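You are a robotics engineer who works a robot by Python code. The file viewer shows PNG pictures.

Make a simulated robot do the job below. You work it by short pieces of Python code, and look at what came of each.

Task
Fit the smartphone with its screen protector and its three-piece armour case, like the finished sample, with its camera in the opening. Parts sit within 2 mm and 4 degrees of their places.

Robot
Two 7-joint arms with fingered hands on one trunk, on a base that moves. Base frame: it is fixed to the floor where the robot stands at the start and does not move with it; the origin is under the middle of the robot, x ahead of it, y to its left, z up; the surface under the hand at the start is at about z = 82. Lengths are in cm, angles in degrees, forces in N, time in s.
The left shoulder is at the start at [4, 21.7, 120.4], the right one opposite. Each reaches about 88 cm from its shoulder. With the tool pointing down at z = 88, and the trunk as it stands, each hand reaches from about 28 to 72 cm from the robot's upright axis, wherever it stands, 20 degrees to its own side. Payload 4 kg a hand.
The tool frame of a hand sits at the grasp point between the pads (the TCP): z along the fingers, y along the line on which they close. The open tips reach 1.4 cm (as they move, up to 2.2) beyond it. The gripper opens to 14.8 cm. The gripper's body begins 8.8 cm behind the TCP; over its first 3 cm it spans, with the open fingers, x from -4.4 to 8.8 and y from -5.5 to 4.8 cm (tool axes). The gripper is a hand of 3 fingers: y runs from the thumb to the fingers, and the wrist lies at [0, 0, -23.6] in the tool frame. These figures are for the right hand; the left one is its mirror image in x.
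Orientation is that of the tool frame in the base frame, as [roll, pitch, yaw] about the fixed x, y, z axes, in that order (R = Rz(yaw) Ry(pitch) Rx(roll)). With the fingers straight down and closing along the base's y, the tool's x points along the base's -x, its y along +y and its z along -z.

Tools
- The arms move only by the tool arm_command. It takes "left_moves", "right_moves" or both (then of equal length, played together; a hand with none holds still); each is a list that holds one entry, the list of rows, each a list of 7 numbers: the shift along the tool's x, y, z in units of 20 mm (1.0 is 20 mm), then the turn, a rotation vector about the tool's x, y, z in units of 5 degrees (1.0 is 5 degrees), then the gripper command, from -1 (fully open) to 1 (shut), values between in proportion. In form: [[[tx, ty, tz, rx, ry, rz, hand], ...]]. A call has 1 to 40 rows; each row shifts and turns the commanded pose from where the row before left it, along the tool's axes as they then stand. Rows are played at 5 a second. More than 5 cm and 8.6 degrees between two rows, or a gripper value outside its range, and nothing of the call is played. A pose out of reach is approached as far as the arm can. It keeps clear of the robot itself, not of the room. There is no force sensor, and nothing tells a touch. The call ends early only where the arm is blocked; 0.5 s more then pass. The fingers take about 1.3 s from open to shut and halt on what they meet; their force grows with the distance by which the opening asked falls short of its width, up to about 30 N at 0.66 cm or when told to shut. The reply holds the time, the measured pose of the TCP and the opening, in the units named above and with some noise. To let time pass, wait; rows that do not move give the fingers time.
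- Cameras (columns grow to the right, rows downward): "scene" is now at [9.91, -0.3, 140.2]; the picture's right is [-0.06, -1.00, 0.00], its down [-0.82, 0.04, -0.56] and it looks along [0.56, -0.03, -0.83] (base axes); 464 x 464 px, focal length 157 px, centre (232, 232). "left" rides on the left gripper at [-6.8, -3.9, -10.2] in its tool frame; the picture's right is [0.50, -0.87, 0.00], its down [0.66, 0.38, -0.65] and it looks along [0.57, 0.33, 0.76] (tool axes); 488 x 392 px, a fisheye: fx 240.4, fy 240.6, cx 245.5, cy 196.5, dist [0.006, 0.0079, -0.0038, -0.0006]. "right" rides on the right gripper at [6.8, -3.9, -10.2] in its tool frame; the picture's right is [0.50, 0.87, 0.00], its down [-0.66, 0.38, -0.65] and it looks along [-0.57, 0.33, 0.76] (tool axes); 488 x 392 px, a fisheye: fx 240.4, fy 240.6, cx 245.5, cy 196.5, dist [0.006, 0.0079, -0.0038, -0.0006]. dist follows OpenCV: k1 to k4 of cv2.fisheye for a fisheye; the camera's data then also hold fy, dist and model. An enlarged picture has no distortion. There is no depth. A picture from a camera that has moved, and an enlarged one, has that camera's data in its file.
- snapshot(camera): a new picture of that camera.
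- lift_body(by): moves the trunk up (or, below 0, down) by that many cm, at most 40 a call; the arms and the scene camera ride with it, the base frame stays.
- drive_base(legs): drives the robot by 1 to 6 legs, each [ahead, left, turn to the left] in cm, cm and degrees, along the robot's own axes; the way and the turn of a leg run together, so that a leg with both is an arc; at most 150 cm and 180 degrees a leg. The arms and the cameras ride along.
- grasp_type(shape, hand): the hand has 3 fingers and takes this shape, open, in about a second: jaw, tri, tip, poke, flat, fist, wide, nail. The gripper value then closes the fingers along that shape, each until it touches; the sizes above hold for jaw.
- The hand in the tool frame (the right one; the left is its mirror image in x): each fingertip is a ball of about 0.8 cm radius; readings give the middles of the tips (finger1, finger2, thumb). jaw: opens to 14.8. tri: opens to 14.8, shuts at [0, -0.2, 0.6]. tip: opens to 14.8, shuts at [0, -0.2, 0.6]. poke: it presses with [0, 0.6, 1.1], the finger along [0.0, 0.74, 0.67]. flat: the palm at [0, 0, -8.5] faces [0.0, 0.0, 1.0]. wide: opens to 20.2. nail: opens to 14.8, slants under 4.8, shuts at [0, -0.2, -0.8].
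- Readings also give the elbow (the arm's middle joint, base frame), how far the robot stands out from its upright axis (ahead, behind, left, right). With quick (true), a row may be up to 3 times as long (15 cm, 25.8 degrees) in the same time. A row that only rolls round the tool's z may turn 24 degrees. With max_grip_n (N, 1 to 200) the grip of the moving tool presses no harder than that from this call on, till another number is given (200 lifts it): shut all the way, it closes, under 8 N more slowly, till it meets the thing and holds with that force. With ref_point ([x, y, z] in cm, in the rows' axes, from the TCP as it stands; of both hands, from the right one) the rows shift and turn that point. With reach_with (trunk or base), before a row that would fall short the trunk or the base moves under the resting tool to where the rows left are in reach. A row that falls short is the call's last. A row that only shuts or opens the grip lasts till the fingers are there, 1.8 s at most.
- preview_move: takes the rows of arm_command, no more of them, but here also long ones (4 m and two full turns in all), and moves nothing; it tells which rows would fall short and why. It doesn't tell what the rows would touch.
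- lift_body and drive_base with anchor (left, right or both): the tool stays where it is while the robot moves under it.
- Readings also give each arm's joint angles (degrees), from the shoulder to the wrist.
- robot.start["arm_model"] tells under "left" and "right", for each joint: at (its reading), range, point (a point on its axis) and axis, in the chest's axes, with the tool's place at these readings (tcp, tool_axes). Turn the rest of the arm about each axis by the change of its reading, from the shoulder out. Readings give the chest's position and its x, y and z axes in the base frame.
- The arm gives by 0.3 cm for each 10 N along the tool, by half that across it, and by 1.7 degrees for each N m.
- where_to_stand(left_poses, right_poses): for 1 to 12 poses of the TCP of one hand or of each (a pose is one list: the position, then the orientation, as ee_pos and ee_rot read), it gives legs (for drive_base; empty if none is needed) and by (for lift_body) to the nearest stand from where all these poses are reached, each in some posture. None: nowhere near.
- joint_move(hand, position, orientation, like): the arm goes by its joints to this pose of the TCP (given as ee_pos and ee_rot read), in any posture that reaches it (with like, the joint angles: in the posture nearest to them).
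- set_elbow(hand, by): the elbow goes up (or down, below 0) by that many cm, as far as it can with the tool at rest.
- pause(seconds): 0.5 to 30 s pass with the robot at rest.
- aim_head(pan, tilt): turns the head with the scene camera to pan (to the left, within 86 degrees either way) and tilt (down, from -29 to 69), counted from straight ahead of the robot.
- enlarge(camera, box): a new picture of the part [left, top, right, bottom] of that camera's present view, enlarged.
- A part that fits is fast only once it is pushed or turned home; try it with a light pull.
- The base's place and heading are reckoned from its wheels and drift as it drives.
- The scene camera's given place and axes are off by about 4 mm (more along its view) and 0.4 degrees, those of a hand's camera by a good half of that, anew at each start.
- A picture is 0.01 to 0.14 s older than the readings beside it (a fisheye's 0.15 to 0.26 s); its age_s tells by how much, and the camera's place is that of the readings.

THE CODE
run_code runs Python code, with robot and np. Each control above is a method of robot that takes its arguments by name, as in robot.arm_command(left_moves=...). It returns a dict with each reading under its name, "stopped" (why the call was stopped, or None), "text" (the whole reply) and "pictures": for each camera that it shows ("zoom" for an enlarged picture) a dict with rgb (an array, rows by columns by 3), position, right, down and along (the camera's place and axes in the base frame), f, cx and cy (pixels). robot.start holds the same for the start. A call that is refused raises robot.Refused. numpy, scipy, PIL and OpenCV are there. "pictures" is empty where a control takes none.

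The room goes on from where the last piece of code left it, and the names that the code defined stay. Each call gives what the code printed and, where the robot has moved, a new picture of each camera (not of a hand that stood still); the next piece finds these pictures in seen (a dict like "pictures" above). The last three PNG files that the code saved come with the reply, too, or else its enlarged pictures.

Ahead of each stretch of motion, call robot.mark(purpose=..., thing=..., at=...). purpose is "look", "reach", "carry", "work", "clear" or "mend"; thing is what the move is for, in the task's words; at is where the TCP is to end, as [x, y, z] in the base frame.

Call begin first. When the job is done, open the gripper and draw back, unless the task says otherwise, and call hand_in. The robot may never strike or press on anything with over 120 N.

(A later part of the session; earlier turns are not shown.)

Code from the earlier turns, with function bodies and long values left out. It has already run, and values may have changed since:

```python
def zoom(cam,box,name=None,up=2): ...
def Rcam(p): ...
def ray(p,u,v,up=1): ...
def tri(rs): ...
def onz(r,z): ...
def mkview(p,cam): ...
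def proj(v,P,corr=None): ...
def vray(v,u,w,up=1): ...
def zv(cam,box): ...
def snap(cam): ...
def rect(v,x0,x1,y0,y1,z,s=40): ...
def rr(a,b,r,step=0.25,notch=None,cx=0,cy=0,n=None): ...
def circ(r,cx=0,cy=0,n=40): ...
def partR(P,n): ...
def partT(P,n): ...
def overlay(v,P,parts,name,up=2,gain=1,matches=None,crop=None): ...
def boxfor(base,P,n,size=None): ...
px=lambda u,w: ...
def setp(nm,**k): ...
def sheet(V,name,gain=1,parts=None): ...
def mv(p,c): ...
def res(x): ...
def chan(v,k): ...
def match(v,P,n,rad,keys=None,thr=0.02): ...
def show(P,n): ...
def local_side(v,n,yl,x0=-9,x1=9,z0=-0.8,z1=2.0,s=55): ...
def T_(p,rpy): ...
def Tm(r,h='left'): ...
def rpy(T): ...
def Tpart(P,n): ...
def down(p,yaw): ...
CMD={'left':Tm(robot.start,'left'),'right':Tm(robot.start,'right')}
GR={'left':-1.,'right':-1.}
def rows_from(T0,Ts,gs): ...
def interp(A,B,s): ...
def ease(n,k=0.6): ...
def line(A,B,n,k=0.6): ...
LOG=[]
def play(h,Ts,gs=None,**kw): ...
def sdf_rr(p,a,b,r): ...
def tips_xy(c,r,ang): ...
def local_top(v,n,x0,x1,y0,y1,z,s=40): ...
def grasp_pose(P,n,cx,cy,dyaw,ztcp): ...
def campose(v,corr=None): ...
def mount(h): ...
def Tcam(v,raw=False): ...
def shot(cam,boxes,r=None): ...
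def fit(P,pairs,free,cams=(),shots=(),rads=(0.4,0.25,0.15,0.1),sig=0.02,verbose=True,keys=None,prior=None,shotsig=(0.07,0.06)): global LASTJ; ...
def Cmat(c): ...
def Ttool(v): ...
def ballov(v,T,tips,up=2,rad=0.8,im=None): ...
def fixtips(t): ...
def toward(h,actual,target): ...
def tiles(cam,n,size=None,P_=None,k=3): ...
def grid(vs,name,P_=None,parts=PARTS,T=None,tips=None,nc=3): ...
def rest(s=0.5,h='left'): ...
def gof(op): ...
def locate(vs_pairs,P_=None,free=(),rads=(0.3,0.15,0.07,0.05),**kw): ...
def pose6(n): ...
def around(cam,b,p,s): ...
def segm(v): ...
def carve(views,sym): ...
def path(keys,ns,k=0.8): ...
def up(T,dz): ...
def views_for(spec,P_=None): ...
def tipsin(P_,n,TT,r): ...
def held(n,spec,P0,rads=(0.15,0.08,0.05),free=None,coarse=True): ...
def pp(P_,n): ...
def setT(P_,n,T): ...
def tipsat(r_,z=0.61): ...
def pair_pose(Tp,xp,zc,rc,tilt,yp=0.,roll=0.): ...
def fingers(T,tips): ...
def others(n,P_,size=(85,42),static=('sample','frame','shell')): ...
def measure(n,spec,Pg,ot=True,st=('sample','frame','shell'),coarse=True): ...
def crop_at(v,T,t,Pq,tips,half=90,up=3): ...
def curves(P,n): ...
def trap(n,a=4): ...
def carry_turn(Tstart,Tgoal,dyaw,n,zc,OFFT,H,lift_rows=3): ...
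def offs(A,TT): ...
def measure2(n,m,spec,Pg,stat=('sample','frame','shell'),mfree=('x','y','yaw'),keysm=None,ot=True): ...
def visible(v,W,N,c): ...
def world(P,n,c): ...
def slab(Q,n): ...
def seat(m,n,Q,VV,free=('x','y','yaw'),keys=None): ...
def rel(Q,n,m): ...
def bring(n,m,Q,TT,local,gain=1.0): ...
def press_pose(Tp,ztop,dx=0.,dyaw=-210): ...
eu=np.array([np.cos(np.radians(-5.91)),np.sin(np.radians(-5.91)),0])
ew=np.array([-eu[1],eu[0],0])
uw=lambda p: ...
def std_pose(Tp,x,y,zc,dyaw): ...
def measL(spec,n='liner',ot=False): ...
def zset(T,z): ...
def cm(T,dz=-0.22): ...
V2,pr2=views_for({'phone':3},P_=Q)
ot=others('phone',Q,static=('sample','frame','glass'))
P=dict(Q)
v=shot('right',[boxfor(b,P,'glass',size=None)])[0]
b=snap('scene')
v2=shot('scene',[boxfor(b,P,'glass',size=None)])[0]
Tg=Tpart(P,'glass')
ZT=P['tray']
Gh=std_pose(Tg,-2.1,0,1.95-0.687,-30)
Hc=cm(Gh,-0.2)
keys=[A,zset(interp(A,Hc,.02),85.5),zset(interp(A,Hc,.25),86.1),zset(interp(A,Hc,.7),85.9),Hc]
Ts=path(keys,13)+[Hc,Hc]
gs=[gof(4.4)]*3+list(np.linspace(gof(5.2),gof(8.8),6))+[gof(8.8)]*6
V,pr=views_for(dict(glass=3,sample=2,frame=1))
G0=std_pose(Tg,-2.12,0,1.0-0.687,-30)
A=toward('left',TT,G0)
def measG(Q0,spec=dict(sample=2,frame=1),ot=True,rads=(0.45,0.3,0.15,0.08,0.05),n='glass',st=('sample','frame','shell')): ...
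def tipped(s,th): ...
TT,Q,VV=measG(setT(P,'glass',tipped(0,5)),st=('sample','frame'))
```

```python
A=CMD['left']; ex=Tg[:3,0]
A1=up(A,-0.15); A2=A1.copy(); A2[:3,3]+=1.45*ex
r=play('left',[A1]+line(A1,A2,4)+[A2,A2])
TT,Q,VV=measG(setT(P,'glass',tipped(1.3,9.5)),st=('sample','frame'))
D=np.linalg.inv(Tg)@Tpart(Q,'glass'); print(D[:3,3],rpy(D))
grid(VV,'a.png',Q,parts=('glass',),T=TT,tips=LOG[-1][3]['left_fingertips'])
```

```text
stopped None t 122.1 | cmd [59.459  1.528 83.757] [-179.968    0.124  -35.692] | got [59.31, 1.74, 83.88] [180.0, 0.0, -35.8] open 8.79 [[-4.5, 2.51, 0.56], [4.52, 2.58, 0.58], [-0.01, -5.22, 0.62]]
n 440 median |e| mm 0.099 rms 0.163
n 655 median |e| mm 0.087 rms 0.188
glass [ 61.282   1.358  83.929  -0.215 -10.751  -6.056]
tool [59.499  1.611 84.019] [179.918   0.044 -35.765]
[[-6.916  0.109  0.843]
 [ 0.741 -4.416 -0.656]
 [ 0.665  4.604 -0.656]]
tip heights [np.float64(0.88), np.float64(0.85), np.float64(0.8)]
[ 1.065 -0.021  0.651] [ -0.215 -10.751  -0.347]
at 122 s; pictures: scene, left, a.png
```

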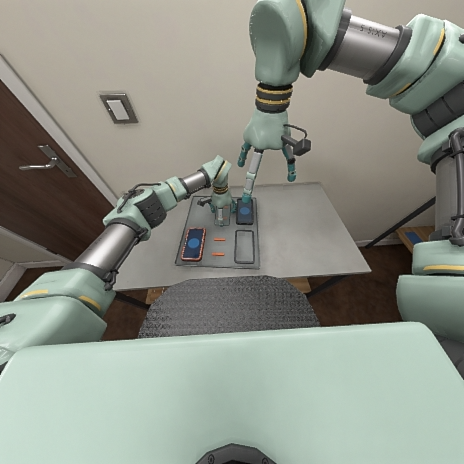

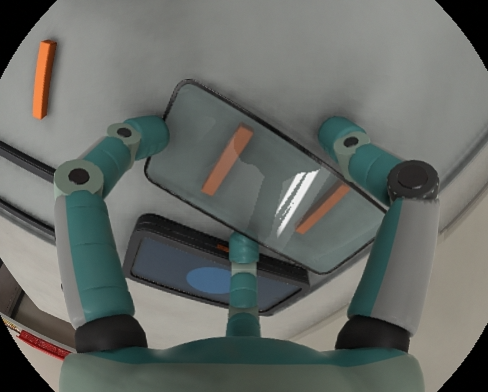

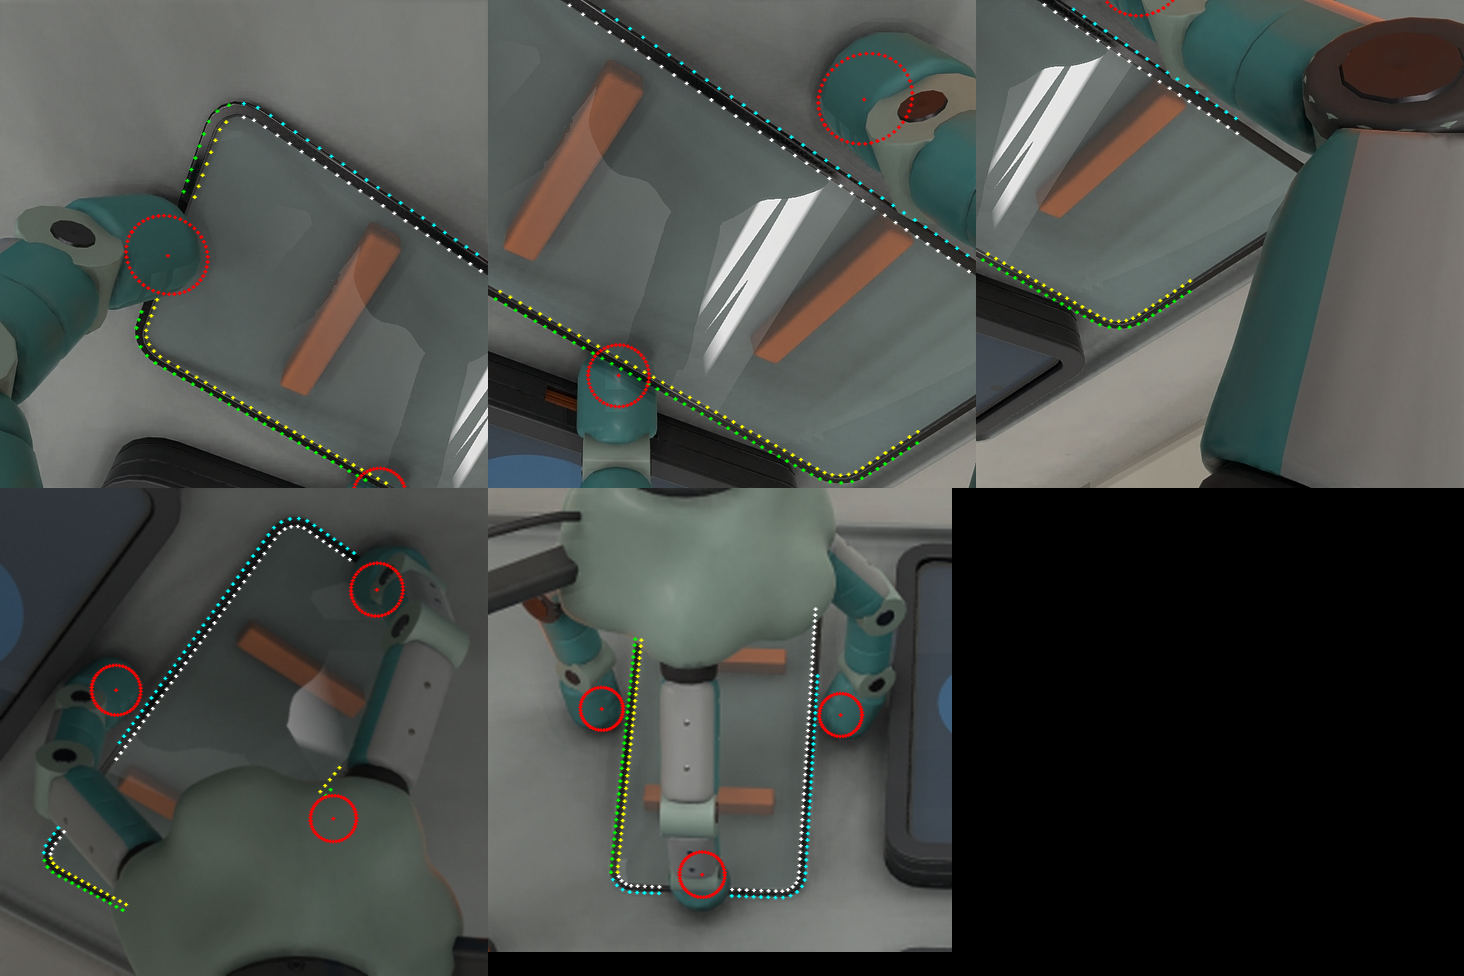

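```python
A=CMD['left']
r=play('left',[A]*5,gof(6.9),max_grip_n=3)
TT,Q,VV=measG(setT(P,'glass',tipped(1.7,12.5)),st=('sample','frame'))
D=np.linalg.inv(Tg)@Tpart(Q,'glass'); print(D[:3,3],rpy(D))
grid(VV,'a.png',Q,parts=('glass',),T=TT,tips=LOG[-1][3]['left_fingertips'])
```

```text
stopped None t 124.1 | cmd [59.459  1.528 83.757] [-179.968    0.124  -35.692] | got [59.34, 1.75, 83.88] [-179.8, -0.2, -35.8] open 6.44 [[-3.34, 2.01, 0.5], [3.39, 2.01, 0.67], [0.05, -3.88, 0.48]]
n 424 median |e| mm 0.113 rms 0.184
n 156 median |e| mm 0.109 rms 0.288
glass [ 61.555   1.305  84.552  -1.471 -11.878  -4.068]
tool [59.503  1.607 84.007] [179.994  -0.091 -35.718]
[[-6.054  0.192  0.206]
 [-0.481 -3.305 -1.22 ]
 [-0.201  3.457 -0.917]]
tip heights [np.float64(0.91), np.float64(0.75), np.float64(0.94)]
[ 1.342 -0.047  1.274] [ -1.471 -11.878   1.641]
at 124 s; pictures: scene, left, a.png
```

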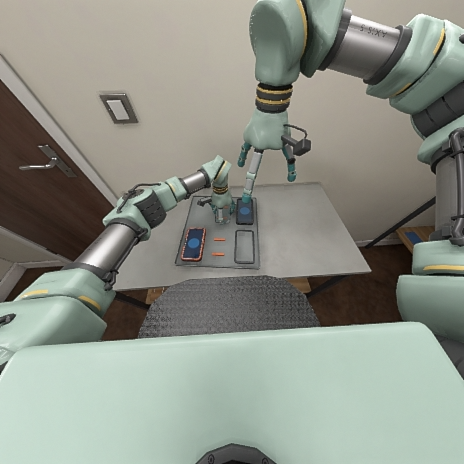

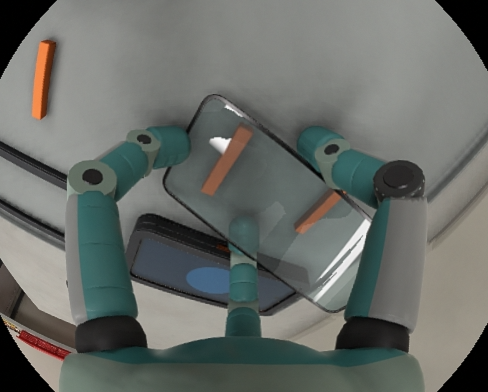

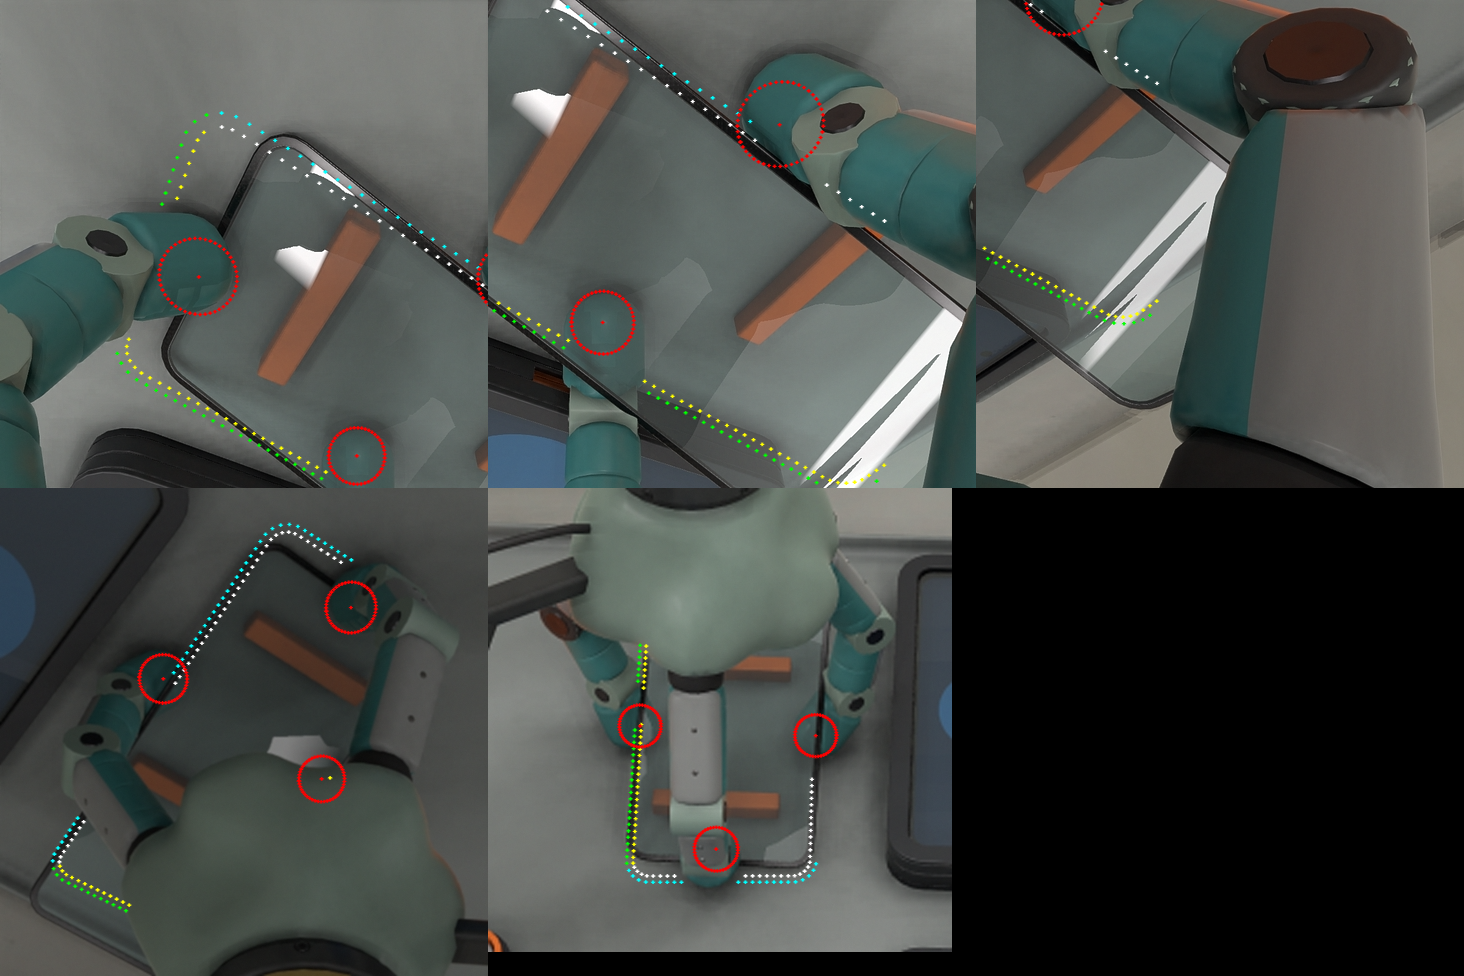

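```python
def endtip(xe,th,ze=0.): return Tg@T_([xe,0,ze-0.687],[0,-th,0])@T_([7.3,0,0],[0,0,0])
for th in (18,21,24):
    Q0=setT(P,'glass',endtip(-4.7,th))
    try:
        Q=fit(Q0,[(v,'glass') for v in VV],pose6('glass'),rads=(0.6,0.45,0.3,0.15,0.08,0.05)); pp(Q,'glass')
    except Exception as e: print(e)
print(tipsin(Q,'glass',TT,LOG[-1][3])); print('near end',(Tpart(Q,'glass')@[-7.3,0,0,1])[:3]-[0,0,ZT], uw((Tpart(Q,'glass')@[-7.3,0,0,1])[:3]))
grid(VV,'a.png',Q,parts=('glass',),T=TT,tips=LOG[-1][3]['left_fingertips'])
```

```text
n 478 median |e| mm 0.085 rms 0.184
glass [ 62.245   1.046  85.404  -1.059 -22.554  -7.336]
n 479 median |e| mm 0.085 rms 0.185
glass [ 62.246   1.046  85.404  -1.059 -22.551  -7.336]
n 479 median |e| mm 0.087 rms 0.184
glass [ 62.246   1.046  85.404  -1.067 -22.548  -7.335]
[[-6.904  0.011  0.808]
 [-1.496 -3.143 -1.669]
 [-1.554  3.622 -1.32 ]]
near end [55.559  1.906  0.014] (55.07, 7.62)
at 124 s; pictures: a.png
```

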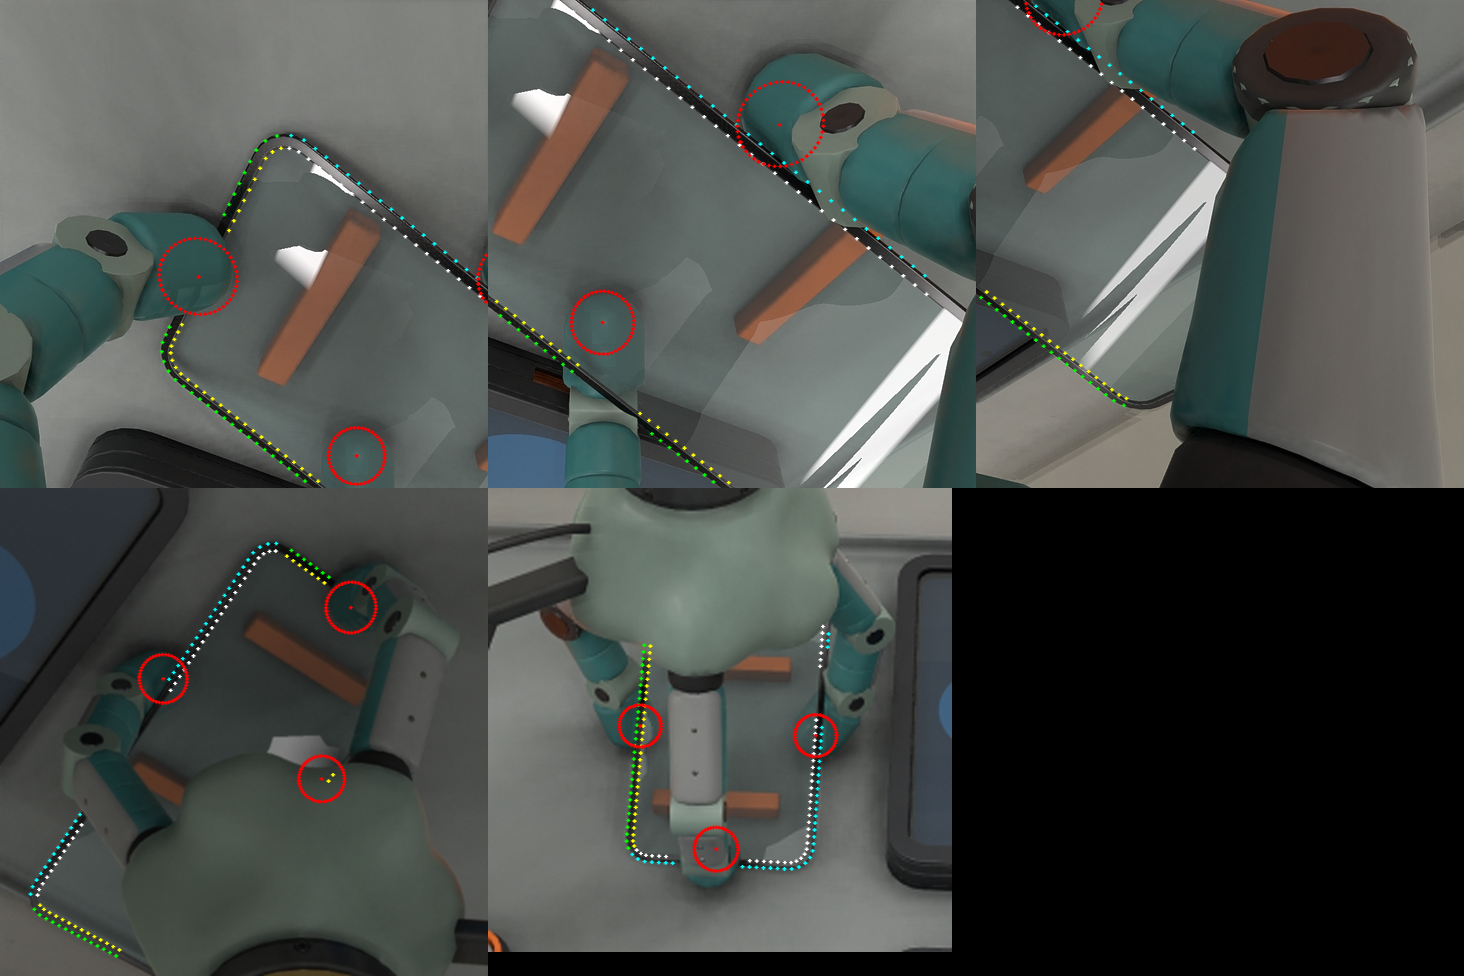

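```python
A=CMD['left']; A2=A.copy(); A2[:3,3]+=0.45*ex
r=play('left',[A,interp(A,A2,.5),A2,A2,A2],gof(7.4))
TT,Q,VV=measG(setT(P,'glass',endtip(-4.7,15)),st=('sample','frame'),rads=(0.6,0.45,0.3,0.15,0.08,0.05))
print('near end',(Tpart(Q,'glass')@[-7.3,0,0,1])[:3]-[0,0,ZT], uw((Tpart(Q,'glass')@[-7.3,0,0,1])[:3]))
grid(VV,'a.png',Q,parts=('glass',),T=TT,tips=LOG[-1][3]['left_fingertips'])
```

```text
stopped None t 125.9 | cmd [59.907  1.483 83.757] [-179.968    0.124  -35.692] | got [59.82, 1.58, 83.93] [-179.9, 0.0, -35.7] open 7.31 [[-3.75, 2.24, 0.51], [3.93, 2.25, 0.59], [0.03, -4.41, 0.63]]
n 440 median |e| mm 0.113 rms 0.167
n 514 median |e| mm 0.085 rms 0.224
glass [ 62.767   1.069  84.728  -1.003 -15.5    -6.394]
tool [59.885  1.522 84.01 ] [179.948  -0.021 -35.71 ]
[[-7.344 -0.001  0.763]
 [-0.917 -3.737 -1.165]
 [-1.064  3.978 -1.038]]
tip heights [np.float64(0.91), np.float64(0.83), np.float64(0.79)]
near end [55.776  1.852  0.186] (55.29, 7.59)
at 126 s; pictures: scene, left, a.png
```

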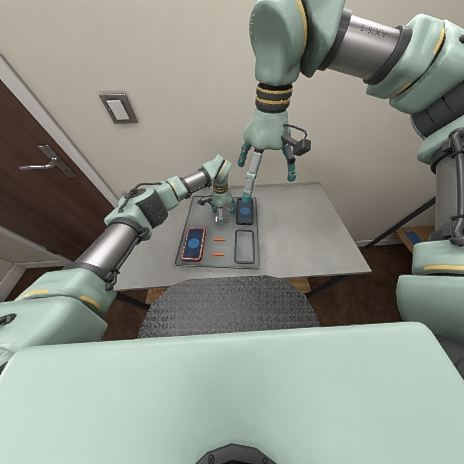

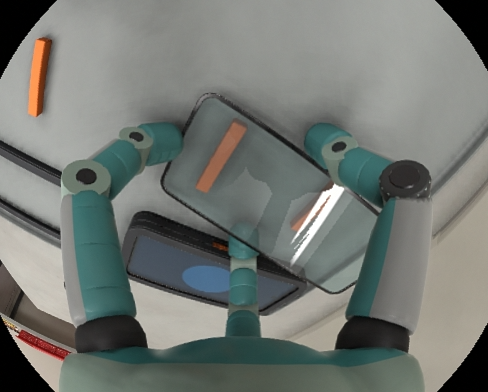

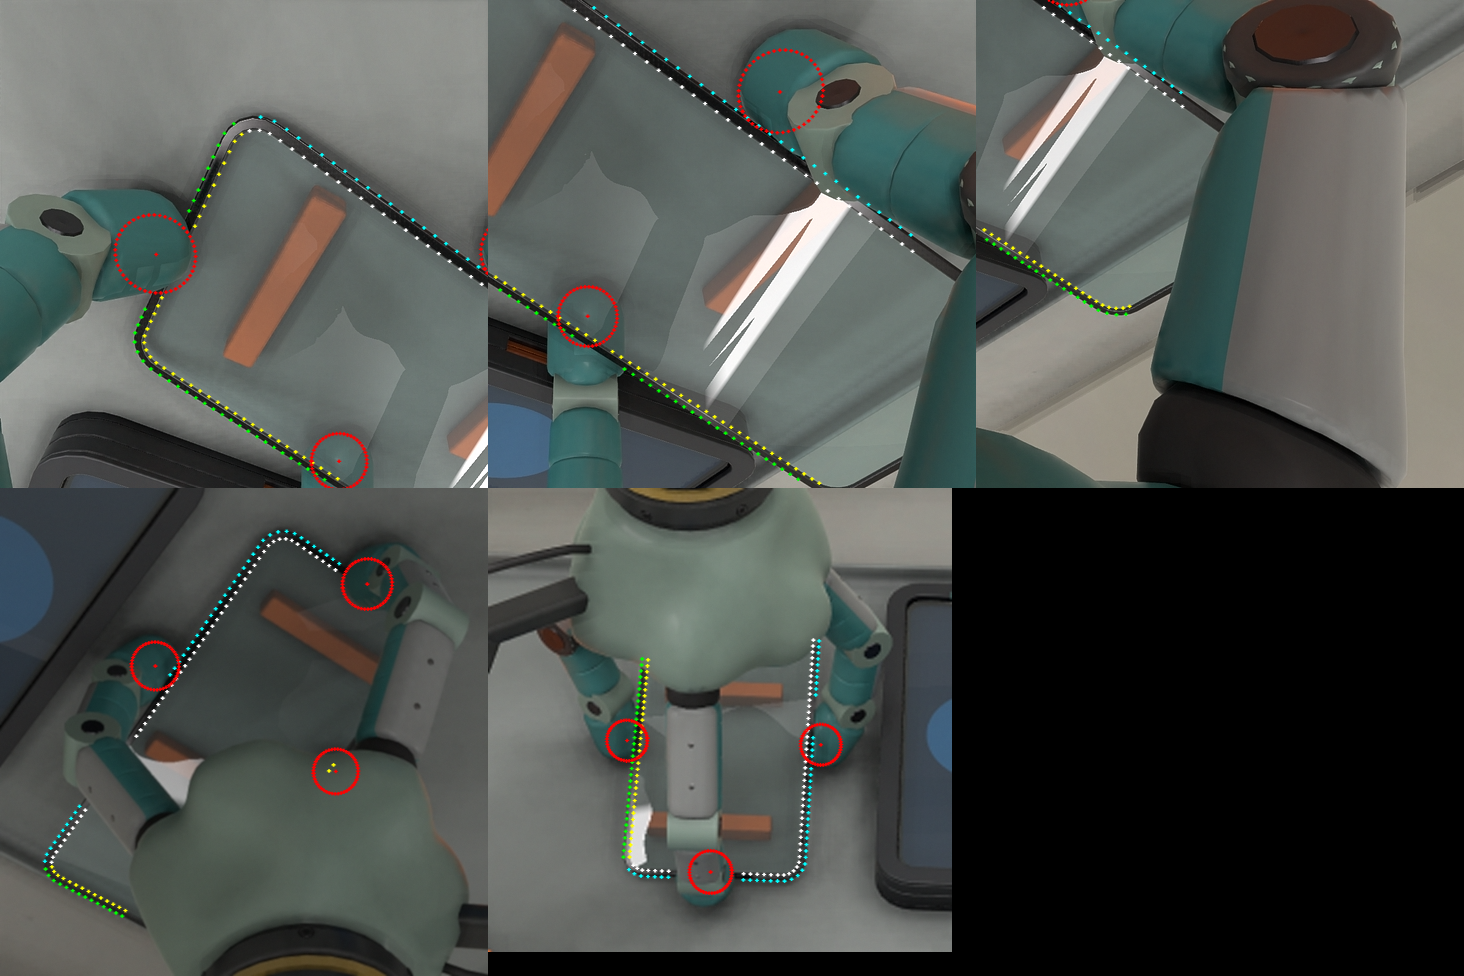

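```python
HOLD=np.linalg.inv(TT)@Tpart(Q,'glass'); f=offs(CMD['left'],TT); Hi=np.linalg.inv(HOLD)
Tp=Tpart(P,'liner')@T_([0,0,0.16+0.85],[0,0,0])   # the phone's top
S=Tpart(Q,'glass'); Gg=Tp@T_([-.2,0,2.45],[0,-2.5,0])
keys=[S,up(interp(S,zset(Gg,S[2,3]),.02),0.9),zset(interp(S,Gg,.2),Gg[2,3]+.3),zset(interp(S,Gg,.75),Gg[2,3]+.4),Gg]
Ts=[f(T@Hi) for T in path(keys,17)]; Ts+=[Ts[-1]]*2
for T in Ts[::2]: print(T[:3,3],rpy(T),[round((np.linalg.inv(f(np.eye(4)))@T@[*t,1])[2]-ZT,2) for t in LOG[-1][3]['left_fingertips']])
print(robot.preview_move(left_moves=[rows_from(CMD['left'],Ts,[GR['left']]*len(Ts))])['text'][:300])
```

```text
[59.835  1.533 84.061] [180.      0.191 -35.685] [np.float64(1.29), np.float64(1.2), np.float64(1.15)]
[59.247  1.946 84.907] [179.771   0.672 -35.637] [np.float64(2.17), np.float64(2.02), np.float64(1.98)]
[57.198  3.392 85.62 ] [179.163   1.956 -35.517] [np.float64(2.99), np.float64(2.66), np.float64(2.64)]
[54.2    5.508 85.86 ] [178.239   3.915 -35.361] [np.float64(3.38), np.float64(2.8), np.float64(2.8)]
[50.479  8.139 86.035] [177.149   6.237 -35.217] [np.float64(3.74), np.float64(2.85), np.float64(2.88)]
[46.942 10.642 86.181] [176.092   8.494 -35.119] [np.float64(4.07), np.float64(2.87), np.float64(2.94)]
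[44.312 12.505 86.187] [175.295  10.191 -35.073] [np.float64(4.21), np.float64(2.79), np.float64(2.88)]
[42.565 13.744 86.057] [174.748  11.352 -35.055] [np.float64(4.17), np.float64(2.6), np.float64(2.71)]
[41.724 14.34  85.979] [174.473  11.933 -35.051] [np.float64(4.14), np.float64(2.49), np.float64(2.61)]
[41.724 14.34  85.979] [174.473  11.933 -35.051] [np.float64(4.14), np.float64(2.49), np.float64(2.61)]
every row is in reach
left fingertips at the last pose, as now bent (base frame): [[37.2, 14.7, 86.5], [43.4, 10.4, 84.9], [43.9, 18.0, 85.1]]
at 126 s; pictures: scene
```

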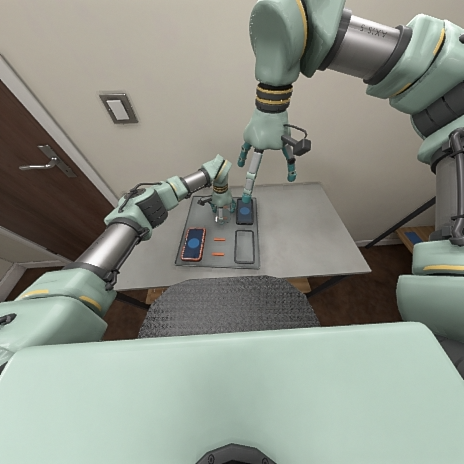

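```python
robot.mark(purpose='carry',thing='screen protector',at=[float(x) for x in (Gg@Hi)[:3,3]-[0,0,1.3]])
r=play('left',Ts)
def measH(n,spec,stat=('sample','frame'),rads=(0.45,0.3,0.15,0.08,0.05),keys=None,Hh=None):
    V,pr=views_for(spec); locate(pr,P,rads=(0.35,0.2,0.1,0.06),shotsig=(0.1,0.3),verbose=True,keys=keys); TT=Ttool(V[0])
    Q0=setT(P,n,TT@(HOLD if Hh is None else Hh)); V2,pr2=views_for({n:3},P_=Q0)
    if stat: pr2=pr2+others(n,Q0,static=stat)
    Q=fit(Q0,pr2,pose6(n),rads=rads); pp(Q,n); print('tool',TT[:3,3],rpy(TT)); print(tipsin(Q,n,TT,LOG[-1][3]))
    return TT,Q,[p[0] for p in pr2]
TT,Q,VV=measH('glass',dict(frame=2,sample=1,phone=2),rads=(0.2,0.12,0.08,0.05))
D=np.linalg.inv(Tp)@Tpart(Q,'glass'); print('glass over phone',D[:3,3],rpy(D))
grid(VV,'a.png',Q,parts=('glass',),T=TT,tips=LOG[-1][3]['left_fingertips'])
```

```text
stopped None t 130.3 | cmd [41.724 14.34  85.979] [174.473  11.933 -35.051] | got [41.72, 14.42, 86.02] [174.3, 11.8, -35.1] open 7.31 [[-3.75, 2.24, 0.51], [3.93, 2.25, 0.59], [0.03, -4.41, 0.63]]
n 625 median |e| mm 0.076 rms 0.131
n 497 median |e| mm 0.076 rms 0.24
glass [44.745 13.957 86.162 -0.931 -2.65  -5.37 ]
tool [41.762 14.357 86.103] [174.13   11.61  -35.096]
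[[-7.35  -0.025  0.764]
 [-0.922 -3.731 -1.219]
 [-1.078  3.982 -1.007]]
glass over phone [-0.132 -0.009  2.337] [-0.931 -2.65  -0.015]
at 130 s; pictures: scene, left, a.png
```

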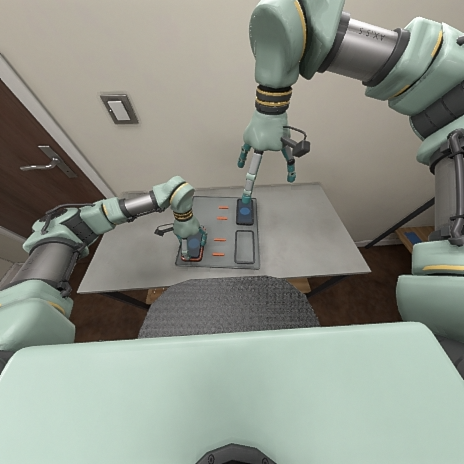

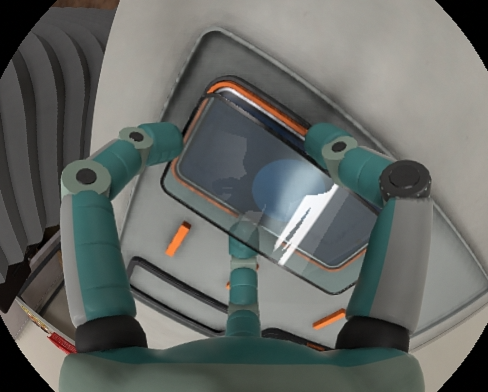

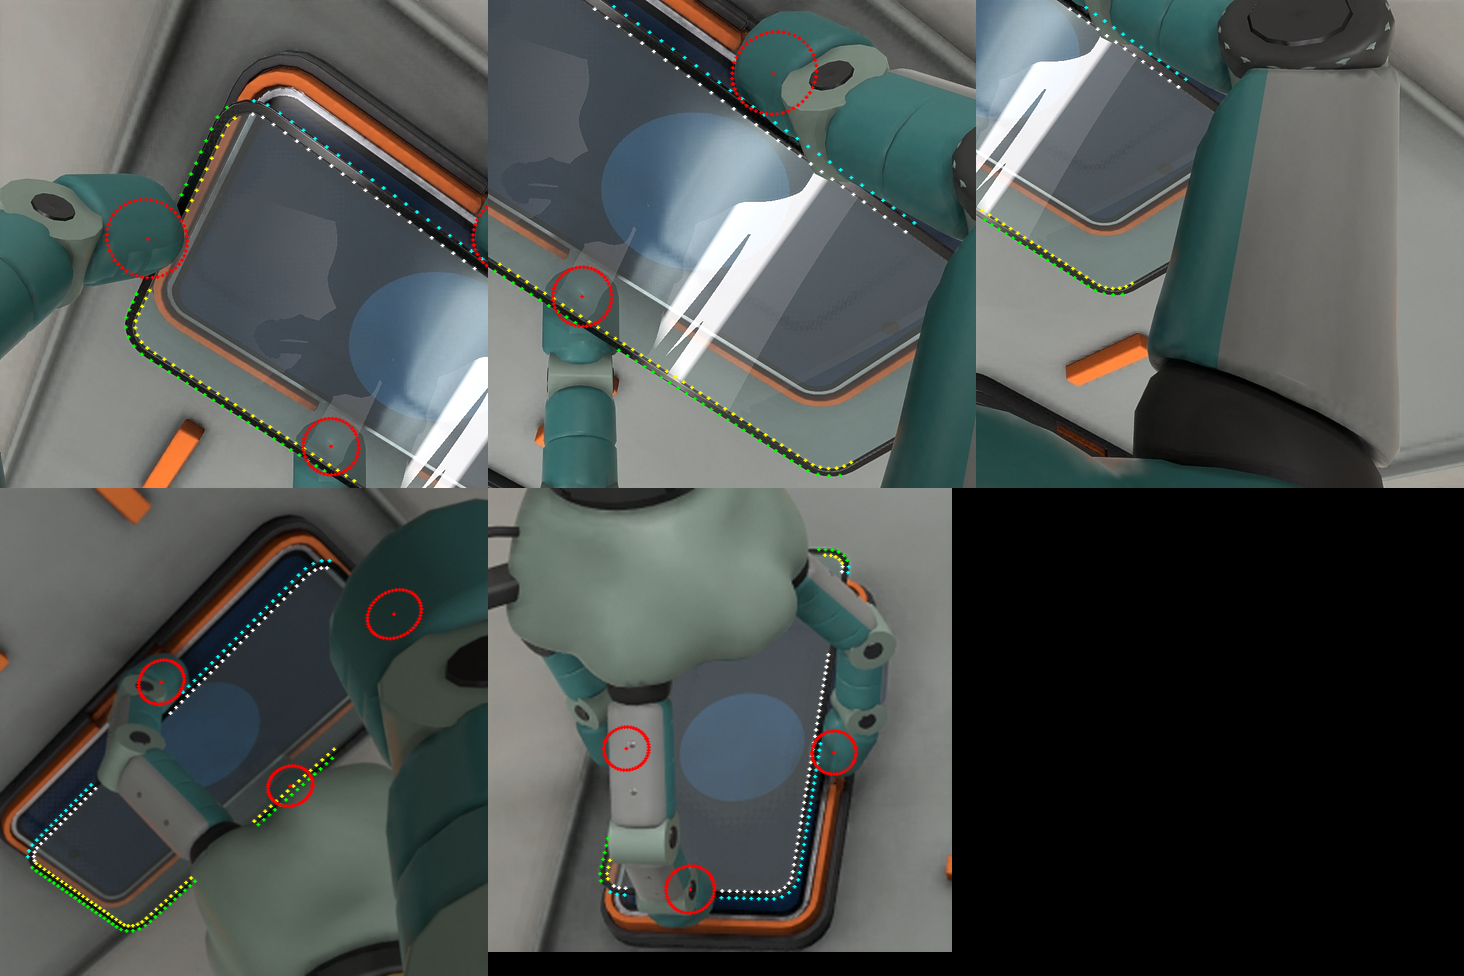

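```python
def tipsTp(TT): return np.array([(np.linalg.inv(Tp)@TT@[*t,1])[:3] for t in LOG[-1][3]['left_fingertips']])
print(tipsTp(TT))
def shiftl(T,d): 
    T=T.copy(); T[:3,3]+=Tp[:3,:3]@np.array(d); return T
A=CMD['left']; A2=shiftl(A,[0.05,-0.10,-0.42])
r=play('left',[interp(A,A2,.6),A2,A2,A2,A2],[gof(7.4)]*2+[gof(7.8)]*3)
Hh=HOLD@T_([-7.3,0,0],[0,4,0])@T_([7.3,0,0],[0,0,0])
TT,Q,VV=measH('glass',dict(frame=2,sample=1,phone=2),rads=(0.45,0.3,0.2,0.12,0.08,0.05),Hh=Hh)
D=np.linalg.inv(Tp)@Tpart(Q,'glass'); print('glass over phone',D[:3,3],rpy(D)); print(tipsTp(TT))
grid(VV,'a.png',Q,parts=('glass',),T=TT,tips=LOG[-1][3]['left_fingertips'])
```

```text
[[-7.509 -0.019  2.761]
 [-1.    -3.759  1.138]
 [-1.158  3.957  1.217]]
stopped None t 131.7 | cmd [41.764 14.236 85.559] [174.473  11.933 -35.051] | got [41.75, 14.25, 85.68] [174.3, 11.8, -35.1] open 7.83 [[-4.02, 2.42, 0.61], [4.05, 2.21, 0.57], [-0.03, -4.64, 0.57]]
n 611 median |e| mm 0.077 rms 0.139
n 504 median |e| mm 0.134 rms 0.356
glass [44.941 14.131 84.471 -8.59  -0.064 -5.436]
tool [41.818 14.138 85.664] [174.066  11.6   -35.129]
[[-7.814 -0.692  1.575]
 [-0.84  -4.142 -0.577]
 [-1.061  3.719  0.739]]
glass over phone [0.046 0.183 0.647] [-8.59  -0.064 -0.081]
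[[-7.771 -0.255  2.299]
 [-0.8   -3.997  0.694]
 [-1.01   3.972  0.821]]
at 134 s; pictures: scene, left, a.png
```

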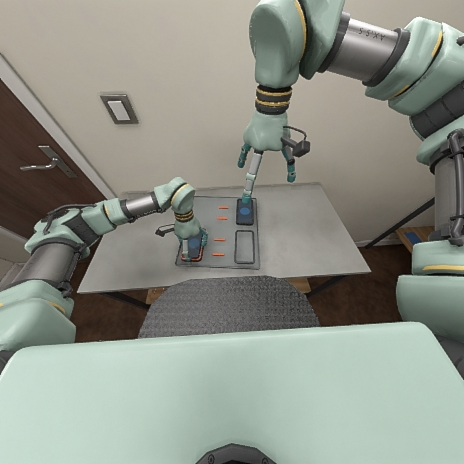

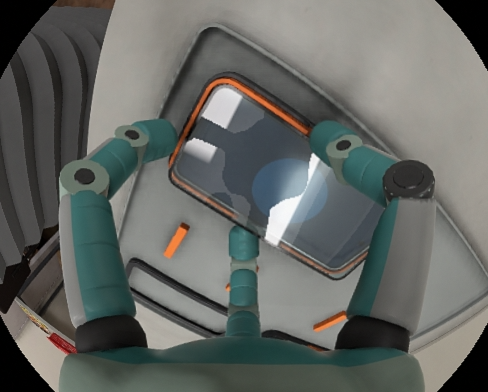

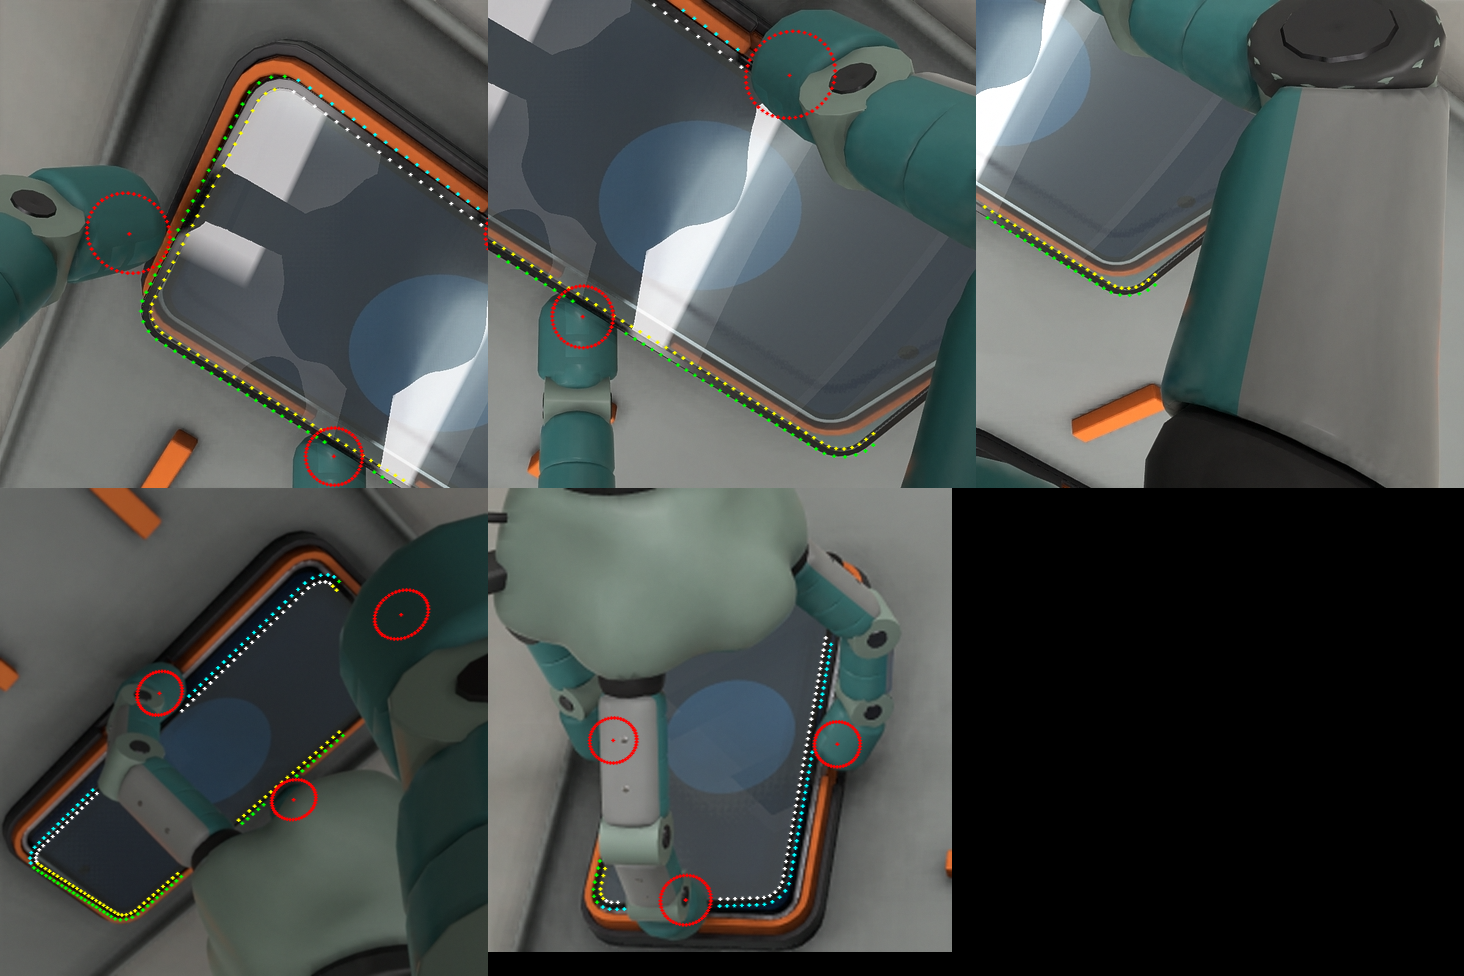

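```python
A=CMD['left']; A2=shiftl(A,[0.0,0.03,-0.72])
r=play('left',[A,interp(A,A2,.35),interp(A,A2,.8),A2,A2,A2],gof(8.6))
def measS(n,T0,spec,stat=('sample','frame'),rads=(0.25,0.15,0.08,0.05),free=None):
    V,pr=views_for(spec); locate(pr,P,rads=(0.35,0.2,0.1,0.06),shotsig=(0.1,0.3),verbose=True); TT=Ttool(V[0])
    Q0=setT(P,n,T0); V2,pr2=views_for({n:3},P_=Q0)
    if stat: pr2=pr2+others(n,Q0,static=stat)
    Q=fit(Q0,pr2,free or pose6(n),rads=rads); pp(Q,n); print('tool',TT[:3,3],rpy(TT))
    return TT,Q,[p[0] for p in pr2]
TT,Q,VV=measS('glass',Tp@T_([.05,.2,.07],[1,0,0]),dict(frame=2,sample=1,liner=2))
D=np.linalg.inv(Tp)@Tpart(Q,'glass'); print('glass over phone',D[:3,3],rpy(D)); print(tipsTp(TT))
grid(VV,'a.png',Q,parts=())
```

```text
stopped None t 135.2 | cmd [41.767 14.266 84.839] [174.473  11.933 -35.051] | got [41.85, 14.36, 85.04] [174.3, 11.8, -35.1] open 8.5 [[-4.47, 2.5, 0.56], [4.36, 2.48, 0.59], [0.05, -5.14, 0.62]]
n 509 median |e| mm 0.082 rms 0.138
n 535 median |e| mm 0.153 rms 0.312
glass [44.945 14.049 83.967 -0.063  0.115 -5.636]
tool [41.85  14.153 85.035] [174.151  11.592 -35.049]
glass over phone [0.058 0.101 0.143] [-0.063  0.115 -0.28 ]
[[-8.149 -0.094  1.812]
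 [-0.633 -4.361  0.007]
 [-0.688  4.393  0.083]]
at 135 s; pictures: scene, left, a.png
```

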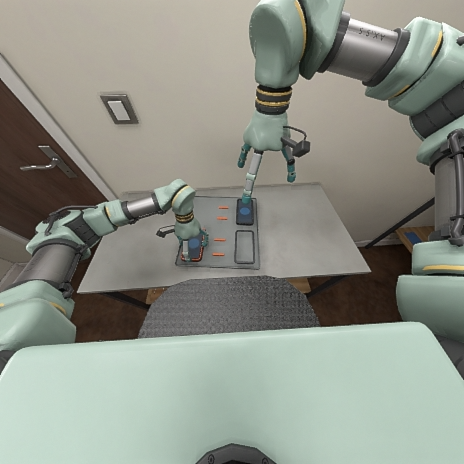

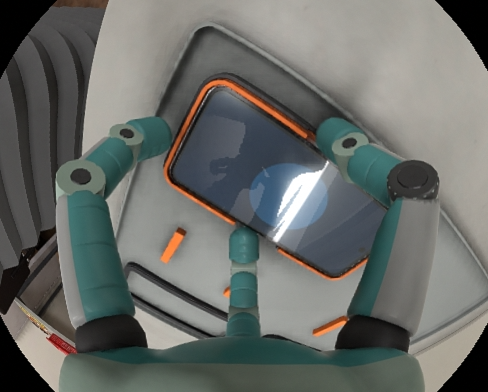

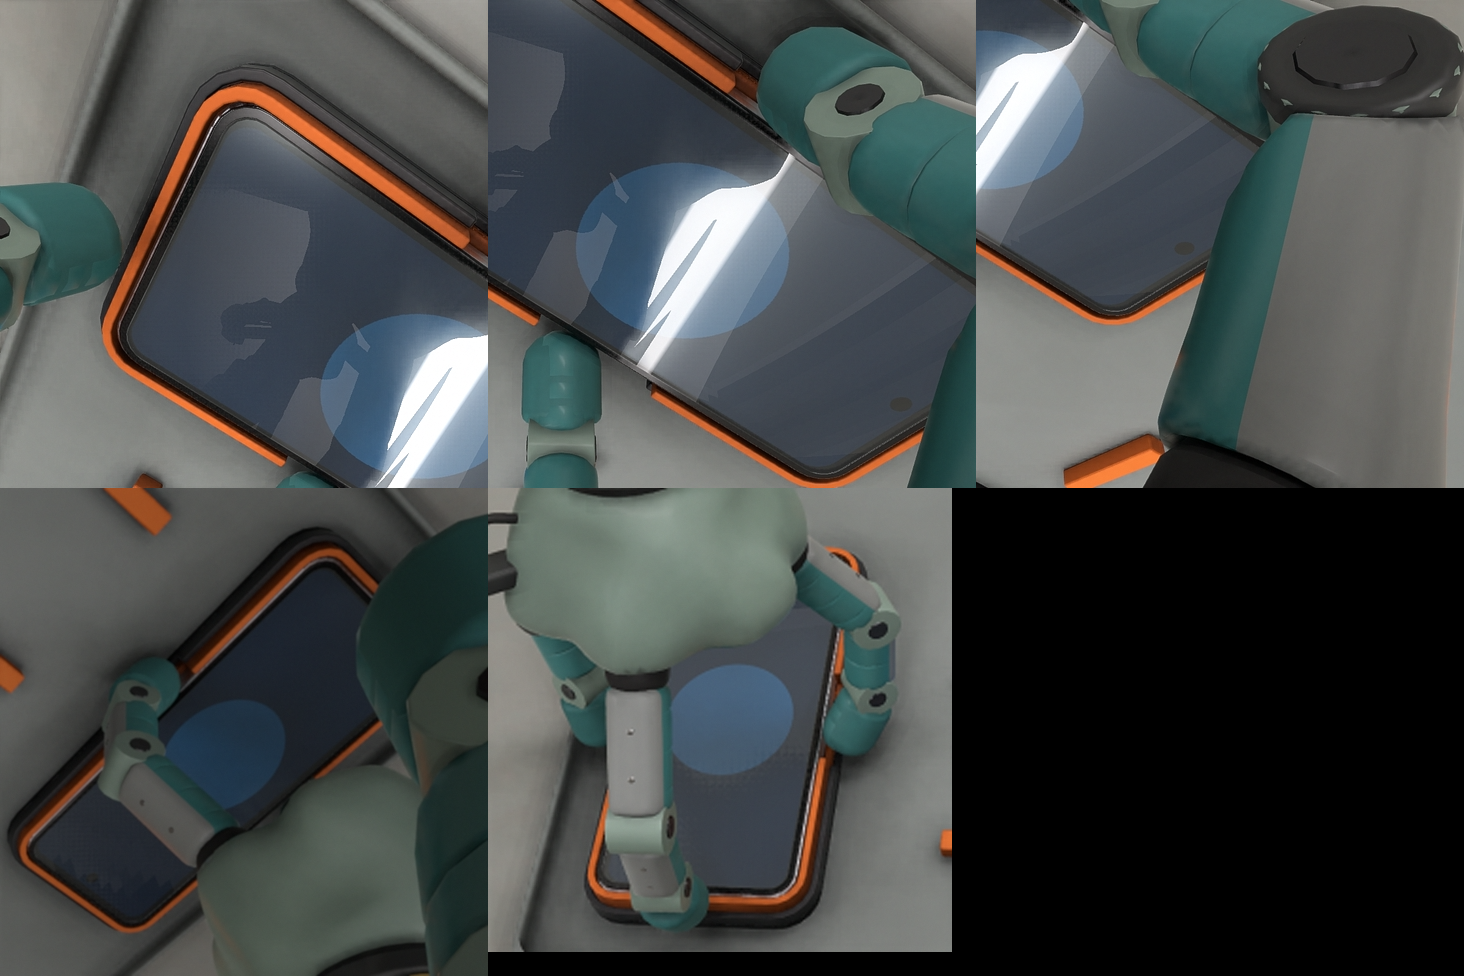

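```python
def corner_views(cam,pts,half,T=None):
    T=Tp if T is None else T
    b=snap(cam); b['shot']=len(LOG); bx=[]
    for p_ in pts:
        u,v=proj(b,(T@[*p_,1])[None,:3])[0]; bx.append([int(u-half),int(v-half),int(u+half),int(v+half)])
    return shot(cam,bx)
CV=corner_views('left',[(-7,3.2,0),(-7,-3.2,0),(7,-3.2,0),(1.2,-3.5,0),(-2,3.5,0)],32)+corner_views('right',[(-7,3.2,0),(7,-3.2,0),(-7,-3.2,0)],30)
grid(CV,'a.png',Q,parts=())
```

```text
at 135 s; pictures: a.png
```

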